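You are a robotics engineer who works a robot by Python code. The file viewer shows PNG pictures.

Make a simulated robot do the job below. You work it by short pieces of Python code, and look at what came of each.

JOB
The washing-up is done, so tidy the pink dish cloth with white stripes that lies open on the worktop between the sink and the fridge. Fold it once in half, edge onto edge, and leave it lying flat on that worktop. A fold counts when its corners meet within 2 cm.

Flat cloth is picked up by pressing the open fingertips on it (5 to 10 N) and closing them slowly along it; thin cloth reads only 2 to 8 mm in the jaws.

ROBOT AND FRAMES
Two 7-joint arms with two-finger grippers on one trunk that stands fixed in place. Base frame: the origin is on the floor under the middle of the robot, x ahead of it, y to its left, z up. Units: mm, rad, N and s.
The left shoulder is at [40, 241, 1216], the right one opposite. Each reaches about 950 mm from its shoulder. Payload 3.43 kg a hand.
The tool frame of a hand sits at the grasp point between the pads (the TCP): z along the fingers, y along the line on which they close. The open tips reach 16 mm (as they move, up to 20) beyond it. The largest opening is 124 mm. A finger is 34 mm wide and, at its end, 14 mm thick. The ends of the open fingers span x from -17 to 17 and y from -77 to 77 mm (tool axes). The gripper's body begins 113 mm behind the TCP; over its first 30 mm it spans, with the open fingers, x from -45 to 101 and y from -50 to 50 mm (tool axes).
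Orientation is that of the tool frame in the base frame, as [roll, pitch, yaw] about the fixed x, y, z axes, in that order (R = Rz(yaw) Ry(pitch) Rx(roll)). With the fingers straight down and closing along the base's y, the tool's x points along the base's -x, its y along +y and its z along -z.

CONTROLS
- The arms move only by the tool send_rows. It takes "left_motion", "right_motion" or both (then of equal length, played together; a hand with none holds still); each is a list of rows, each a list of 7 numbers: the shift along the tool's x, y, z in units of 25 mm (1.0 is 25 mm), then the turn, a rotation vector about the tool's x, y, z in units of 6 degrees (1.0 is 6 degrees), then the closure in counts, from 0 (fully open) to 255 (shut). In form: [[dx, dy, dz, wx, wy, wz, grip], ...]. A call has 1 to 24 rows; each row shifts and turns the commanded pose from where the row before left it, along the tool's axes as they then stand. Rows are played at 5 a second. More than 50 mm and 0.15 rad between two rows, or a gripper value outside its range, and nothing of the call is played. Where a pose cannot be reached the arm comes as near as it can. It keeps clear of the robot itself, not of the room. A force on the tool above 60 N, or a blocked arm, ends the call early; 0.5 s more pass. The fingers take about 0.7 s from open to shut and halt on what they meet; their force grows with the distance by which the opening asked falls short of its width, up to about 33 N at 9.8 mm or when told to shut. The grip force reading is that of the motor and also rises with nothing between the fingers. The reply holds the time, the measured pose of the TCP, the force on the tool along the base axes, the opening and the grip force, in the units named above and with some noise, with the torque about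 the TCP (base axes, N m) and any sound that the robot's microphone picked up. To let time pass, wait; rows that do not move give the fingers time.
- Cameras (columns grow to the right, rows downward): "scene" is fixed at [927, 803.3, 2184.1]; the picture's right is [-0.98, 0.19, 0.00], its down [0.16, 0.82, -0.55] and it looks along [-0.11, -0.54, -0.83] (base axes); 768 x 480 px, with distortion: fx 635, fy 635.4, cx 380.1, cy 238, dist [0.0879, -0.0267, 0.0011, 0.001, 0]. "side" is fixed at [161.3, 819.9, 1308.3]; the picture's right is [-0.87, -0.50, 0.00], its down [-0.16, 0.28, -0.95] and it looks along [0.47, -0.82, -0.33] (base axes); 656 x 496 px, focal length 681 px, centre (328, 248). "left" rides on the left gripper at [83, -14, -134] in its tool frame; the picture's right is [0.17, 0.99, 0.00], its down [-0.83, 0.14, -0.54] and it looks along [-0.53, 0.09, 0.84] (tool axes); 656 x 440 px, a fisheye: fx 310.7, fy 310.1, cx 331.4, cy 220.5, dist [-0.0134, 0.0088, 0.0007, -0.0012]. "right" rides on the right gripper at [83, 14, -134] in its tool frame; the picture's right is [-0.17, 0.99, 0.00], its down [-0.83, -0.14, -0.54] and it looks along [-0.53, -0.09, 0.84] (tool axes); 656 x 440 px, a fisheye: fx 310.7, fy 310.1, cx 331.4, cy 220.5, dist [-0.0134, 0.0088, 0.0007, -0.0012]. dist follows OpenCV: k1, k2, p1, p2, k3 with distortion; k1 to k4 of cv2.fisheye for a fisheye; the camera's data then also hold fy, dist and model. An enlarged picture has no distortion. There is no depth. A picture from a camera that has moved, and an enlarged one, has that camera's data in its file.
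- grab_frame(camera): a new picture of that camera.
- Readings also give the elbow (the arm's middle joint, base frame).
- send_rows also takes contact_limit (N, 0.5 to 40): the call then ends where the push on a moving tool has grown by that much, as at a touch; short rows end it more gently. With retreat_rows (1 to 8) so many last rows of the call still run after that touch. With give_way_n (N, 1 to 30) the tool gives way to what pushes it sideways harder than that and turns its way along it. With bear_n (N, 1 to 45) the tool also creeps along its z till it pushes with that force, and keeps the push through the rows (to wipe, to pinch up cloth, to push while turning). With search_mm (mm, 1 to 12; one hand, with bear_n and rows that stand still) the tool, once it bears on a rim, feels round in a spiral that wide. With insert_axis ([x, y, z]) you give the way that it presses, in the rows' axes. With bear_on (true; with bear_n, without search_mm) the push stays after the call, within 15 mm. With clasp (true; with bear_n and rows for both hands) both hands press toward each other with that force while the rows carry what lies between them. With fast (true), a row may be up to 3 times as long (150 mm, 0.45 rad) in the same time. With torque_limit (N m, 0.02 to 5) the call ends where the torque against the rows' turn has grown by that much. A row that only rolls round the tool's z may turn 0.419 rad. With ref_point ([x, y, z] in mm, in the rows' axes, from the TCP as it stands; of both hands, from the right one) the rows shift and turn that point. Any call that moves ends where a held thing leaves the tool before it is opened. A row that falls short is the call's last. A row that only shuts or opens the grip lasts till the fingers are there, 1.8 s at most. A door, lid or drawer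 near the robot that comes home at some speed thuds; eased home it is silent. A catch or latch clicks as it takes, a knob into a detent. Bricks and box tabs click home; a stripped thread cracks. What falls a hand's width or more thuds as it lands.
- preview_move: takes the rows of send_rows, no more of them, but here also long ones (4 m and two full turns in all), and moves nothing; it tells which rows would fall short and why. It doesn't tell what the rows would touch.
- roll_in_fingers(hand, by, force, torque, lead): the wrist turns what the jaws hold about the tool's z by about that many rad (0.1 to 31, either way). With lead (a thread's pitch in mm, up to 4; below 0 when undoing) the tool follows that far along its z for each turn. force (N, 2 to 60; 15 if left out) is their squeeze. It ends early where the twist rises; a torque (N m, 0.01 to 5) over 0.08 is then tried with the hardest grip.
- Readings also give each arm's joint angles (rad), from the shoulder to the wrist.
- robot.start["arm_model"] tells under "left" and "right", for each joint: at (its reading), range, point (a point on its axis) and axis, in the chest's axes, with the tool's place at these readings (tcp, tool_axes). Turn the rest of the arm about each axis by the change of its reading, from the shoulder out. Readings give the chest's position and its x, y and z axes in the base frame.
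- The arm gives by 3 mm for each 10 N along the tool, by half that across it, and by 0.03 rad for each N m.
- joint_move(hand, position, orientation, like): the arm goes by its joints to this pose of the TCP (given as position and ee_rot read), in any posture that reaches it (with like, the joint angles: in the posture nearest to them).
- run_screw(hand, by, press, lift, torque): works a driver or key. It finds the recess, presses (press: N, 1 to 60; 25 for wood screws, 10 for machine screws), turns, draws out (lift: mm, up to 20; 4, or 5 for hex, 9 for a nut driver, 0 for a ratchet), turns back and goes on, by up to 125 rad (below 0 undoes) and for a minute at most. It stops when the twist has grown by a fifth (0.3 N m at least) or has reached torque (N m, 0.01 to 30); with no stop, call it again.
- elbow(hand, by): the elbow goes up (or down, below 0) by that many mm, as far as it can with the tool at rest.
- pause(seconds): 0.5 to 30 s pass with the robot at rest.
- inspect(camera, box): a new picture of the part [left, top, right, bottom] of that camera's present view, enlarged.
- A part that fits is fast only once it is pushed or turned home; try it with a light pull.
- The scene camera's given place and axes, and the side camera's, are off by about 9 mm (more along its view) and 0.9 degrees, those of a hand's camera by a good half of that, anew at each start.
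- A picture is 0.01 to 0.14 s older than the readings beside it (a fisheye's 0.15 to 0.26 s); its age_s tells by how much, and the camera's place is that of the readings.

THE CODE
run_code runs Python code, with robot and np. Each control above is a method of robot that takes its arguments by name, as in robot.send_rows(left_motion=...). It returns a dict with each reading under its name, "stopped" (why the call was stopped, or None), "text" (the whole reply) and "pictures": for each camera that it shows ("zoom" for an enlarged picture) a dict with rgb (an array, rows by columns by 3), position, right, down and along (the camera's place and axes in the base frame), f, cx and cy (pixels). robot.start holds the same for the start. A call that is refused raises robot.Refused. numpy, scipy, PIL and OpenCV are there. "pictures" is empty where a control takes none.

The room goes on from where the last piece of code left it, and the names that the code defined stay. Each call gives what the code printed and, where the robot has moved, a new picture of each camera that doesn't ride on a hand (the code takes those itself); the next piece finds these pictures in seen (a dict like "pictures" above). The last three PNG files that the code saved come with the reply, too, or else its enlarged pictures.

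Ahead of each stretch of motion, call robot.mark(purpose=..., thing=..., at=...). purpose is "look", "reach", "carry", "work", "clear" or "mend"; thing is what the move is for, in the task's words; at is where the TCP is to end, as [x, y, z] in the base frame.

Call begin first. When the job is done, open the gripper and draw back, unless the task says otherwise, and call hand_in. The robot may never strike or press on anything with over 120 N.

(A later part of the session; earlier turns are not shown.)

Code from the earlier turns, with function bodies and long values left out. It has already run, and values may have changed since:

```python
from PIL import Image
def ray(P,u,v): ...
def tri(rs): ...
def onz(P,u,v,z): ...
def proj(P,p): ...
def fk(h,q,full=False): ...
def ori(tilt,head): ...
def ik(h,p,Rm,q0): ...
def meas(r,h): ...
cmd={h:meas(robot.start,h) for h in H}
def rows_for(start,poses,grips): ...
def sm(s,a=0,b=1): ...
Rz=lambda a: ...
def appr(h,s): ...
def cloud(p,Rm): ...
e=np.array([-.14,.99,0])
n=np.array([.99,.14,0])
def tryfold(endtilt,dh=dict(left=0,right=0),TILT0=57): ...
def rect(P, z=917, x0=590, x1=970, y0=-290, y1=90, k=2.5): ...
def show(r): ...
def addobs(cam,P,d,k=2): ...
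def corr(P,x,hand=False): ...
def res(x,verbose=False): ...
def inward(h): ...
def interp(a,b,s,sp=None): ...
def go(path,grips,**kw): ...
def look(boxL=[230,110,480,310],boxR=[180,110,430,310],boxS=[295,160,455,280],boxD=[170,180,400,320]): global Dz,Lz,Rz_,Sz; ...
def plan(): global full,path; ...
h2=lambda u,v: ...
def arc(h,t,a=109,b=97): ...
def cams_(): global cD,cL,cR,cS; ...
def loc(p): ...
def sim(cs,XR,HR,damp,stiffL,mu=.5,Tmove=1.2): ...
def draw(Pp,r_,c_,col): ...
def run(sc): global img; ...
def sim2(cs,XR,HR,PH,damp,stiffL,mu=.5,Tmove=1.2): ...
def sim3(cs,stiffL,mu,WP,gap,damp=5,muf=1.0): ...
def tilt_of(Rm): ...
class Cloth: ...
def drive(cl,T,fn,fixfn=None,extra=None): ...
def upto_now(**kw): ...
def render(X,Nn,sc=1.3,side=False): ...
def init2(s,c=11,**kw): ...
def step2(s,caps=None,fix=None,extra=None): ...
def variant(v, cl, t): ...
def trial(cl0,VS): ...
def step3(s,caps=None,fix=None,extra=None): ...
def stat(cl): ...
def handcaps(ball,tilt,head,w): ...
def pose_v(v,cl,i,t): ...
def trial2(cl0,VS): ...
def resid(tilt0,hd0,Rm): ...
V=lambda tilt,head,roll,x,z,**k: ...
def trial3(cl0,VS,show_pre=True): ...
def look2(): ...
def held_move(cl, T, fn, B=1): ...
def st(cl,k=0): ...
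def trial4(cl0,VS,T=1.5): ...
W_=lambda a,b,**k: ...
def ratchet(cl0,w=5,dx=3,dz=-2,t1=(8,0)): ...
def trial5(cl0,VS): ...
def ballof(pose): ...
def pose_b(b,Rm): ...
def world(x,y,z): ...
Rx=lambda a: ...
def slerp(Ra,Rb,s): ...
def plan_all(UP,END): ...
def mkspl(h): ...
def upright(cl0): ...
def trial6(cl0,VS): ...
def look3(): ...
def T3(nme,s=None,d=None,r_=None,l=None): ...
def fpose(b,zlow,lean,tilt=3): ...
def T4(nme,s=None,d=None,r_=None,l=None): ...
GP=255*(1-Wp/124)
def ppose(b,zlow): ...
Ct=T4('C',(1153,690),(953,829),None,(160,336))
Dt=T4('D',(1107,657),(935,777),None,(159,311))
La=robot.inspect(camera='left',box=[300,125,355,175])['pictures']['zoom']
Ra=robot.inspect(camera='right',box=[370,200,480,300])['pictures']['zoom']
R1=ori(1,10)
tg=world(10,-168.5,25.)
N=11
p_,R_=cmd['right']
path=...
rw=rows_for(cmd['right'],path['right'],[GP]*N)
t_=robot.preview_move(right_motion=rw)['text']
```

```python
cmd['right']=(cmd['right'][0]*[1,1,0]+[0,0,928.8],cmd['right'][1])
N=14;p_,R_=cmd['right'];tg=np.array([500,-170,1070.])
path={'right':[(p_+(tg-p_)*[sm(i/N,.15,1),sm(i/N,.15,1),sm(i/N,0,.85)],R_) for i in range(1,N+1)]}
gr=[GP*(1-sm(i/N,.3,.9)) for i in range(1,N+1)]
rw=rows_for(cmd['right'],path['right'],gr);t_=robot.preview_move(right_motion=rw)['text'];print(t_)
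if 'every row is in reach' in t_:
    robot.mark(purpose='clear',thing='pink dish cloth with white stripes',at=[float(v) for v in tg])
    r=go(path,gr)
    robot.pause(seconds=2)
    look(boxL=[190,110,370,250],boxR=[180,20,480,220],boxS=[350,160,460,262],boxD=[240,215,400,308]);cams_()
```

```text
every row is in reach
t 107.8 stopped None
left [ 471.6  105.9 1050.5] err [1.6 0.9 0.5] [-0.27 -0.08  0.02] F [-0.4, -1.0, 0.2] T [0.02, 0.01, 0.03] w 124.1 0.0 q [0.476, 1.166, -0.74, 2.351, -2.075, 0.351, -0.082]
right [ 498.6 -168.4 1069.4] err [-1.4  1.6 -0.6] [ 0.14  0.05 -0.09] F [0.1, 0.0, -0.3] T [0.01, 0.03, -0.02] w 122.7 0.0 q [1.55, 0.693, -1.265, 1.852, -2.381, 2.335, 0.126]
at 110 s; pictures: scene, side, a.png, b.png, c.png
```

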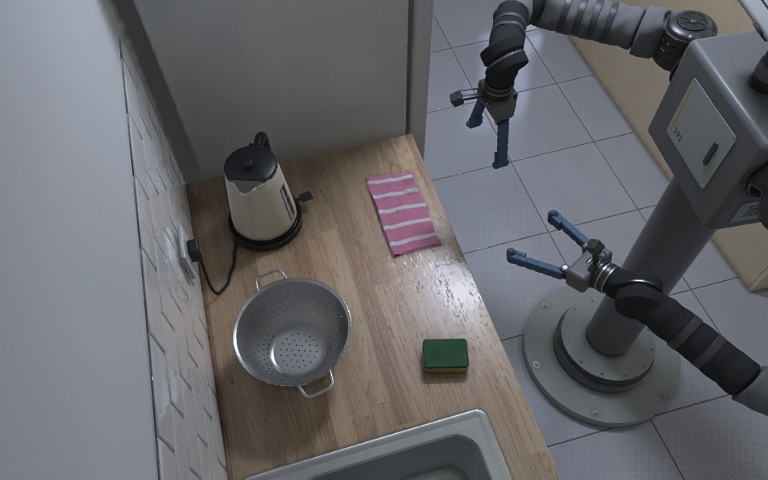

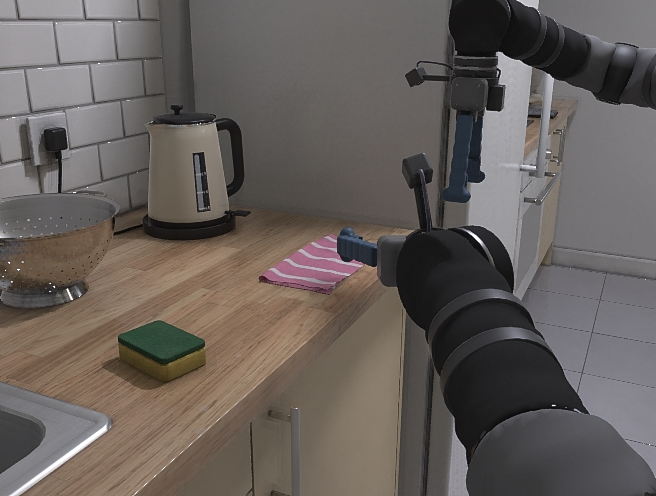

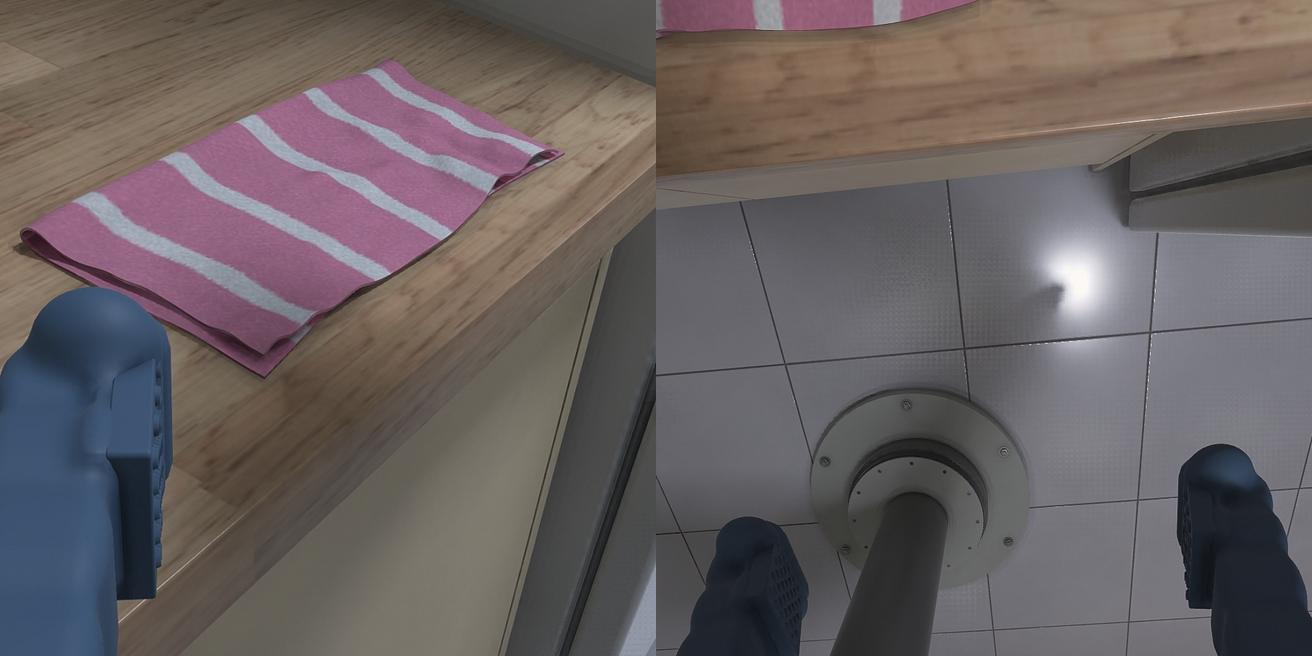

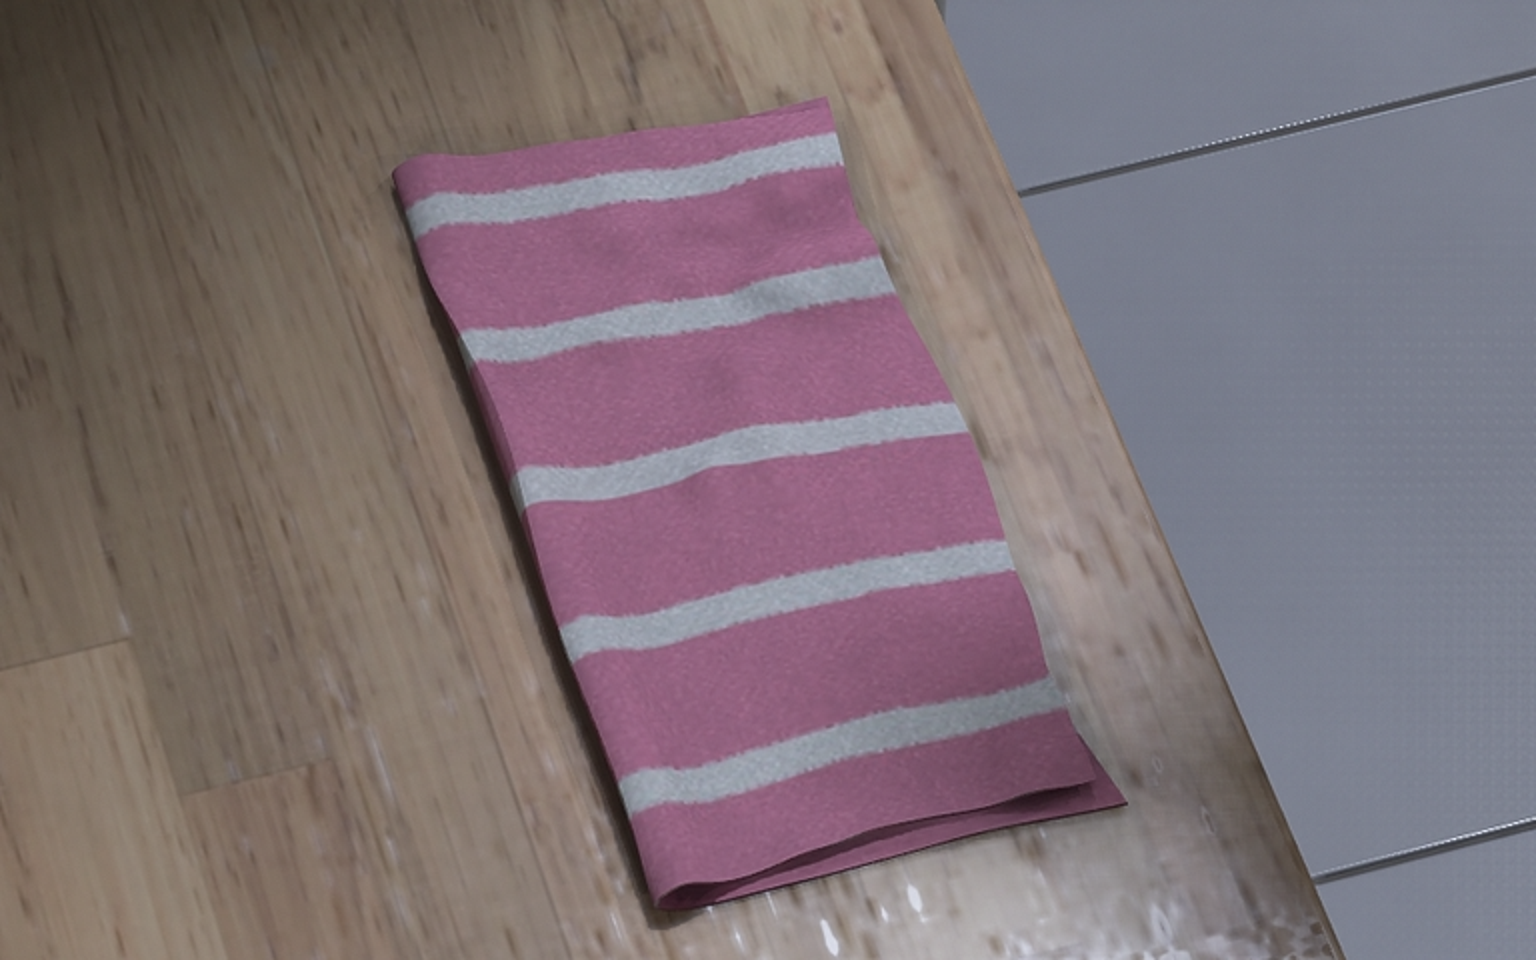

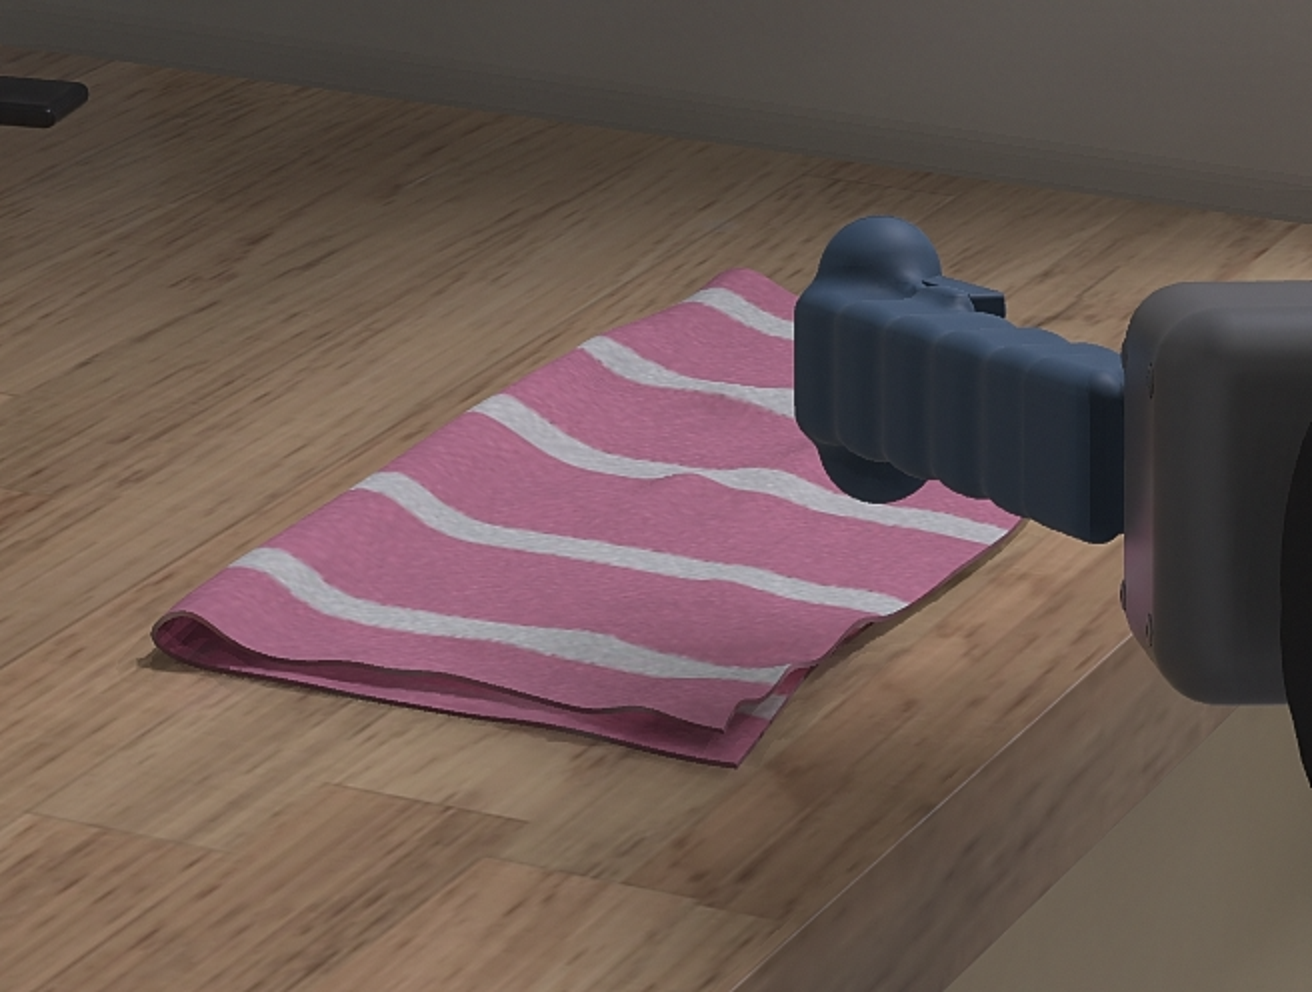

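```python
Ct=T4('C',(1127,803),(737,766),None,(264,377));Dt=T4('D',(1092,780),(724,730),None,(263,354));print('left gap',np.linalg.norm(Ct-Dt))
Bt=T4('B',(827,97),None,None,(565,152));At=T4('A',(829,107),None,None,(557,151));print('right gap',np.linalg.norm(Bt-At))
print('kettle switch px',seen['scene']['rgb'].shape)
a=robot.start['pictures']['side']['rgb'][90:330,0:280];b=robot.grab_frame(camera='side')['pictures']['side']['rgb'][90:330,0:280]
Image.fromarray(np.hstack([a,b])).resize((1400,600),Image.BICUBIC).save('a.png')
```

```text
C [-0.59  0.97  0.52] [0.2, 0.3, 0.4]
D [ 5.76 -7.15  3.29] [0.3, 0.5, 0.5]
left gap 10.670731159666323
B [ -11.14 -247.19    0.22] [0.6, 0.6]
A [  -9.17 -241.11    2.67] [0.0, 0.0]
right gap 6.846110756185815
kettle switch px (480, 768, 3)
at 110 s; pictures: a.png
```

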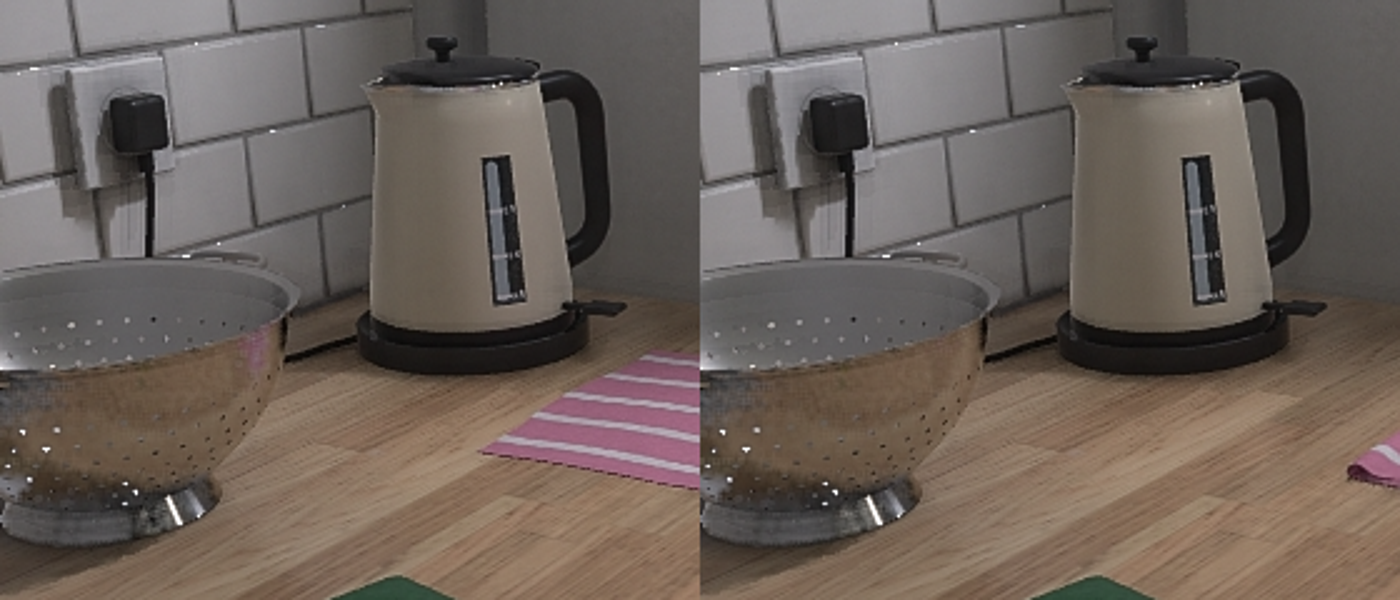

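Request:
hand_in()

```text
Handed in.
```

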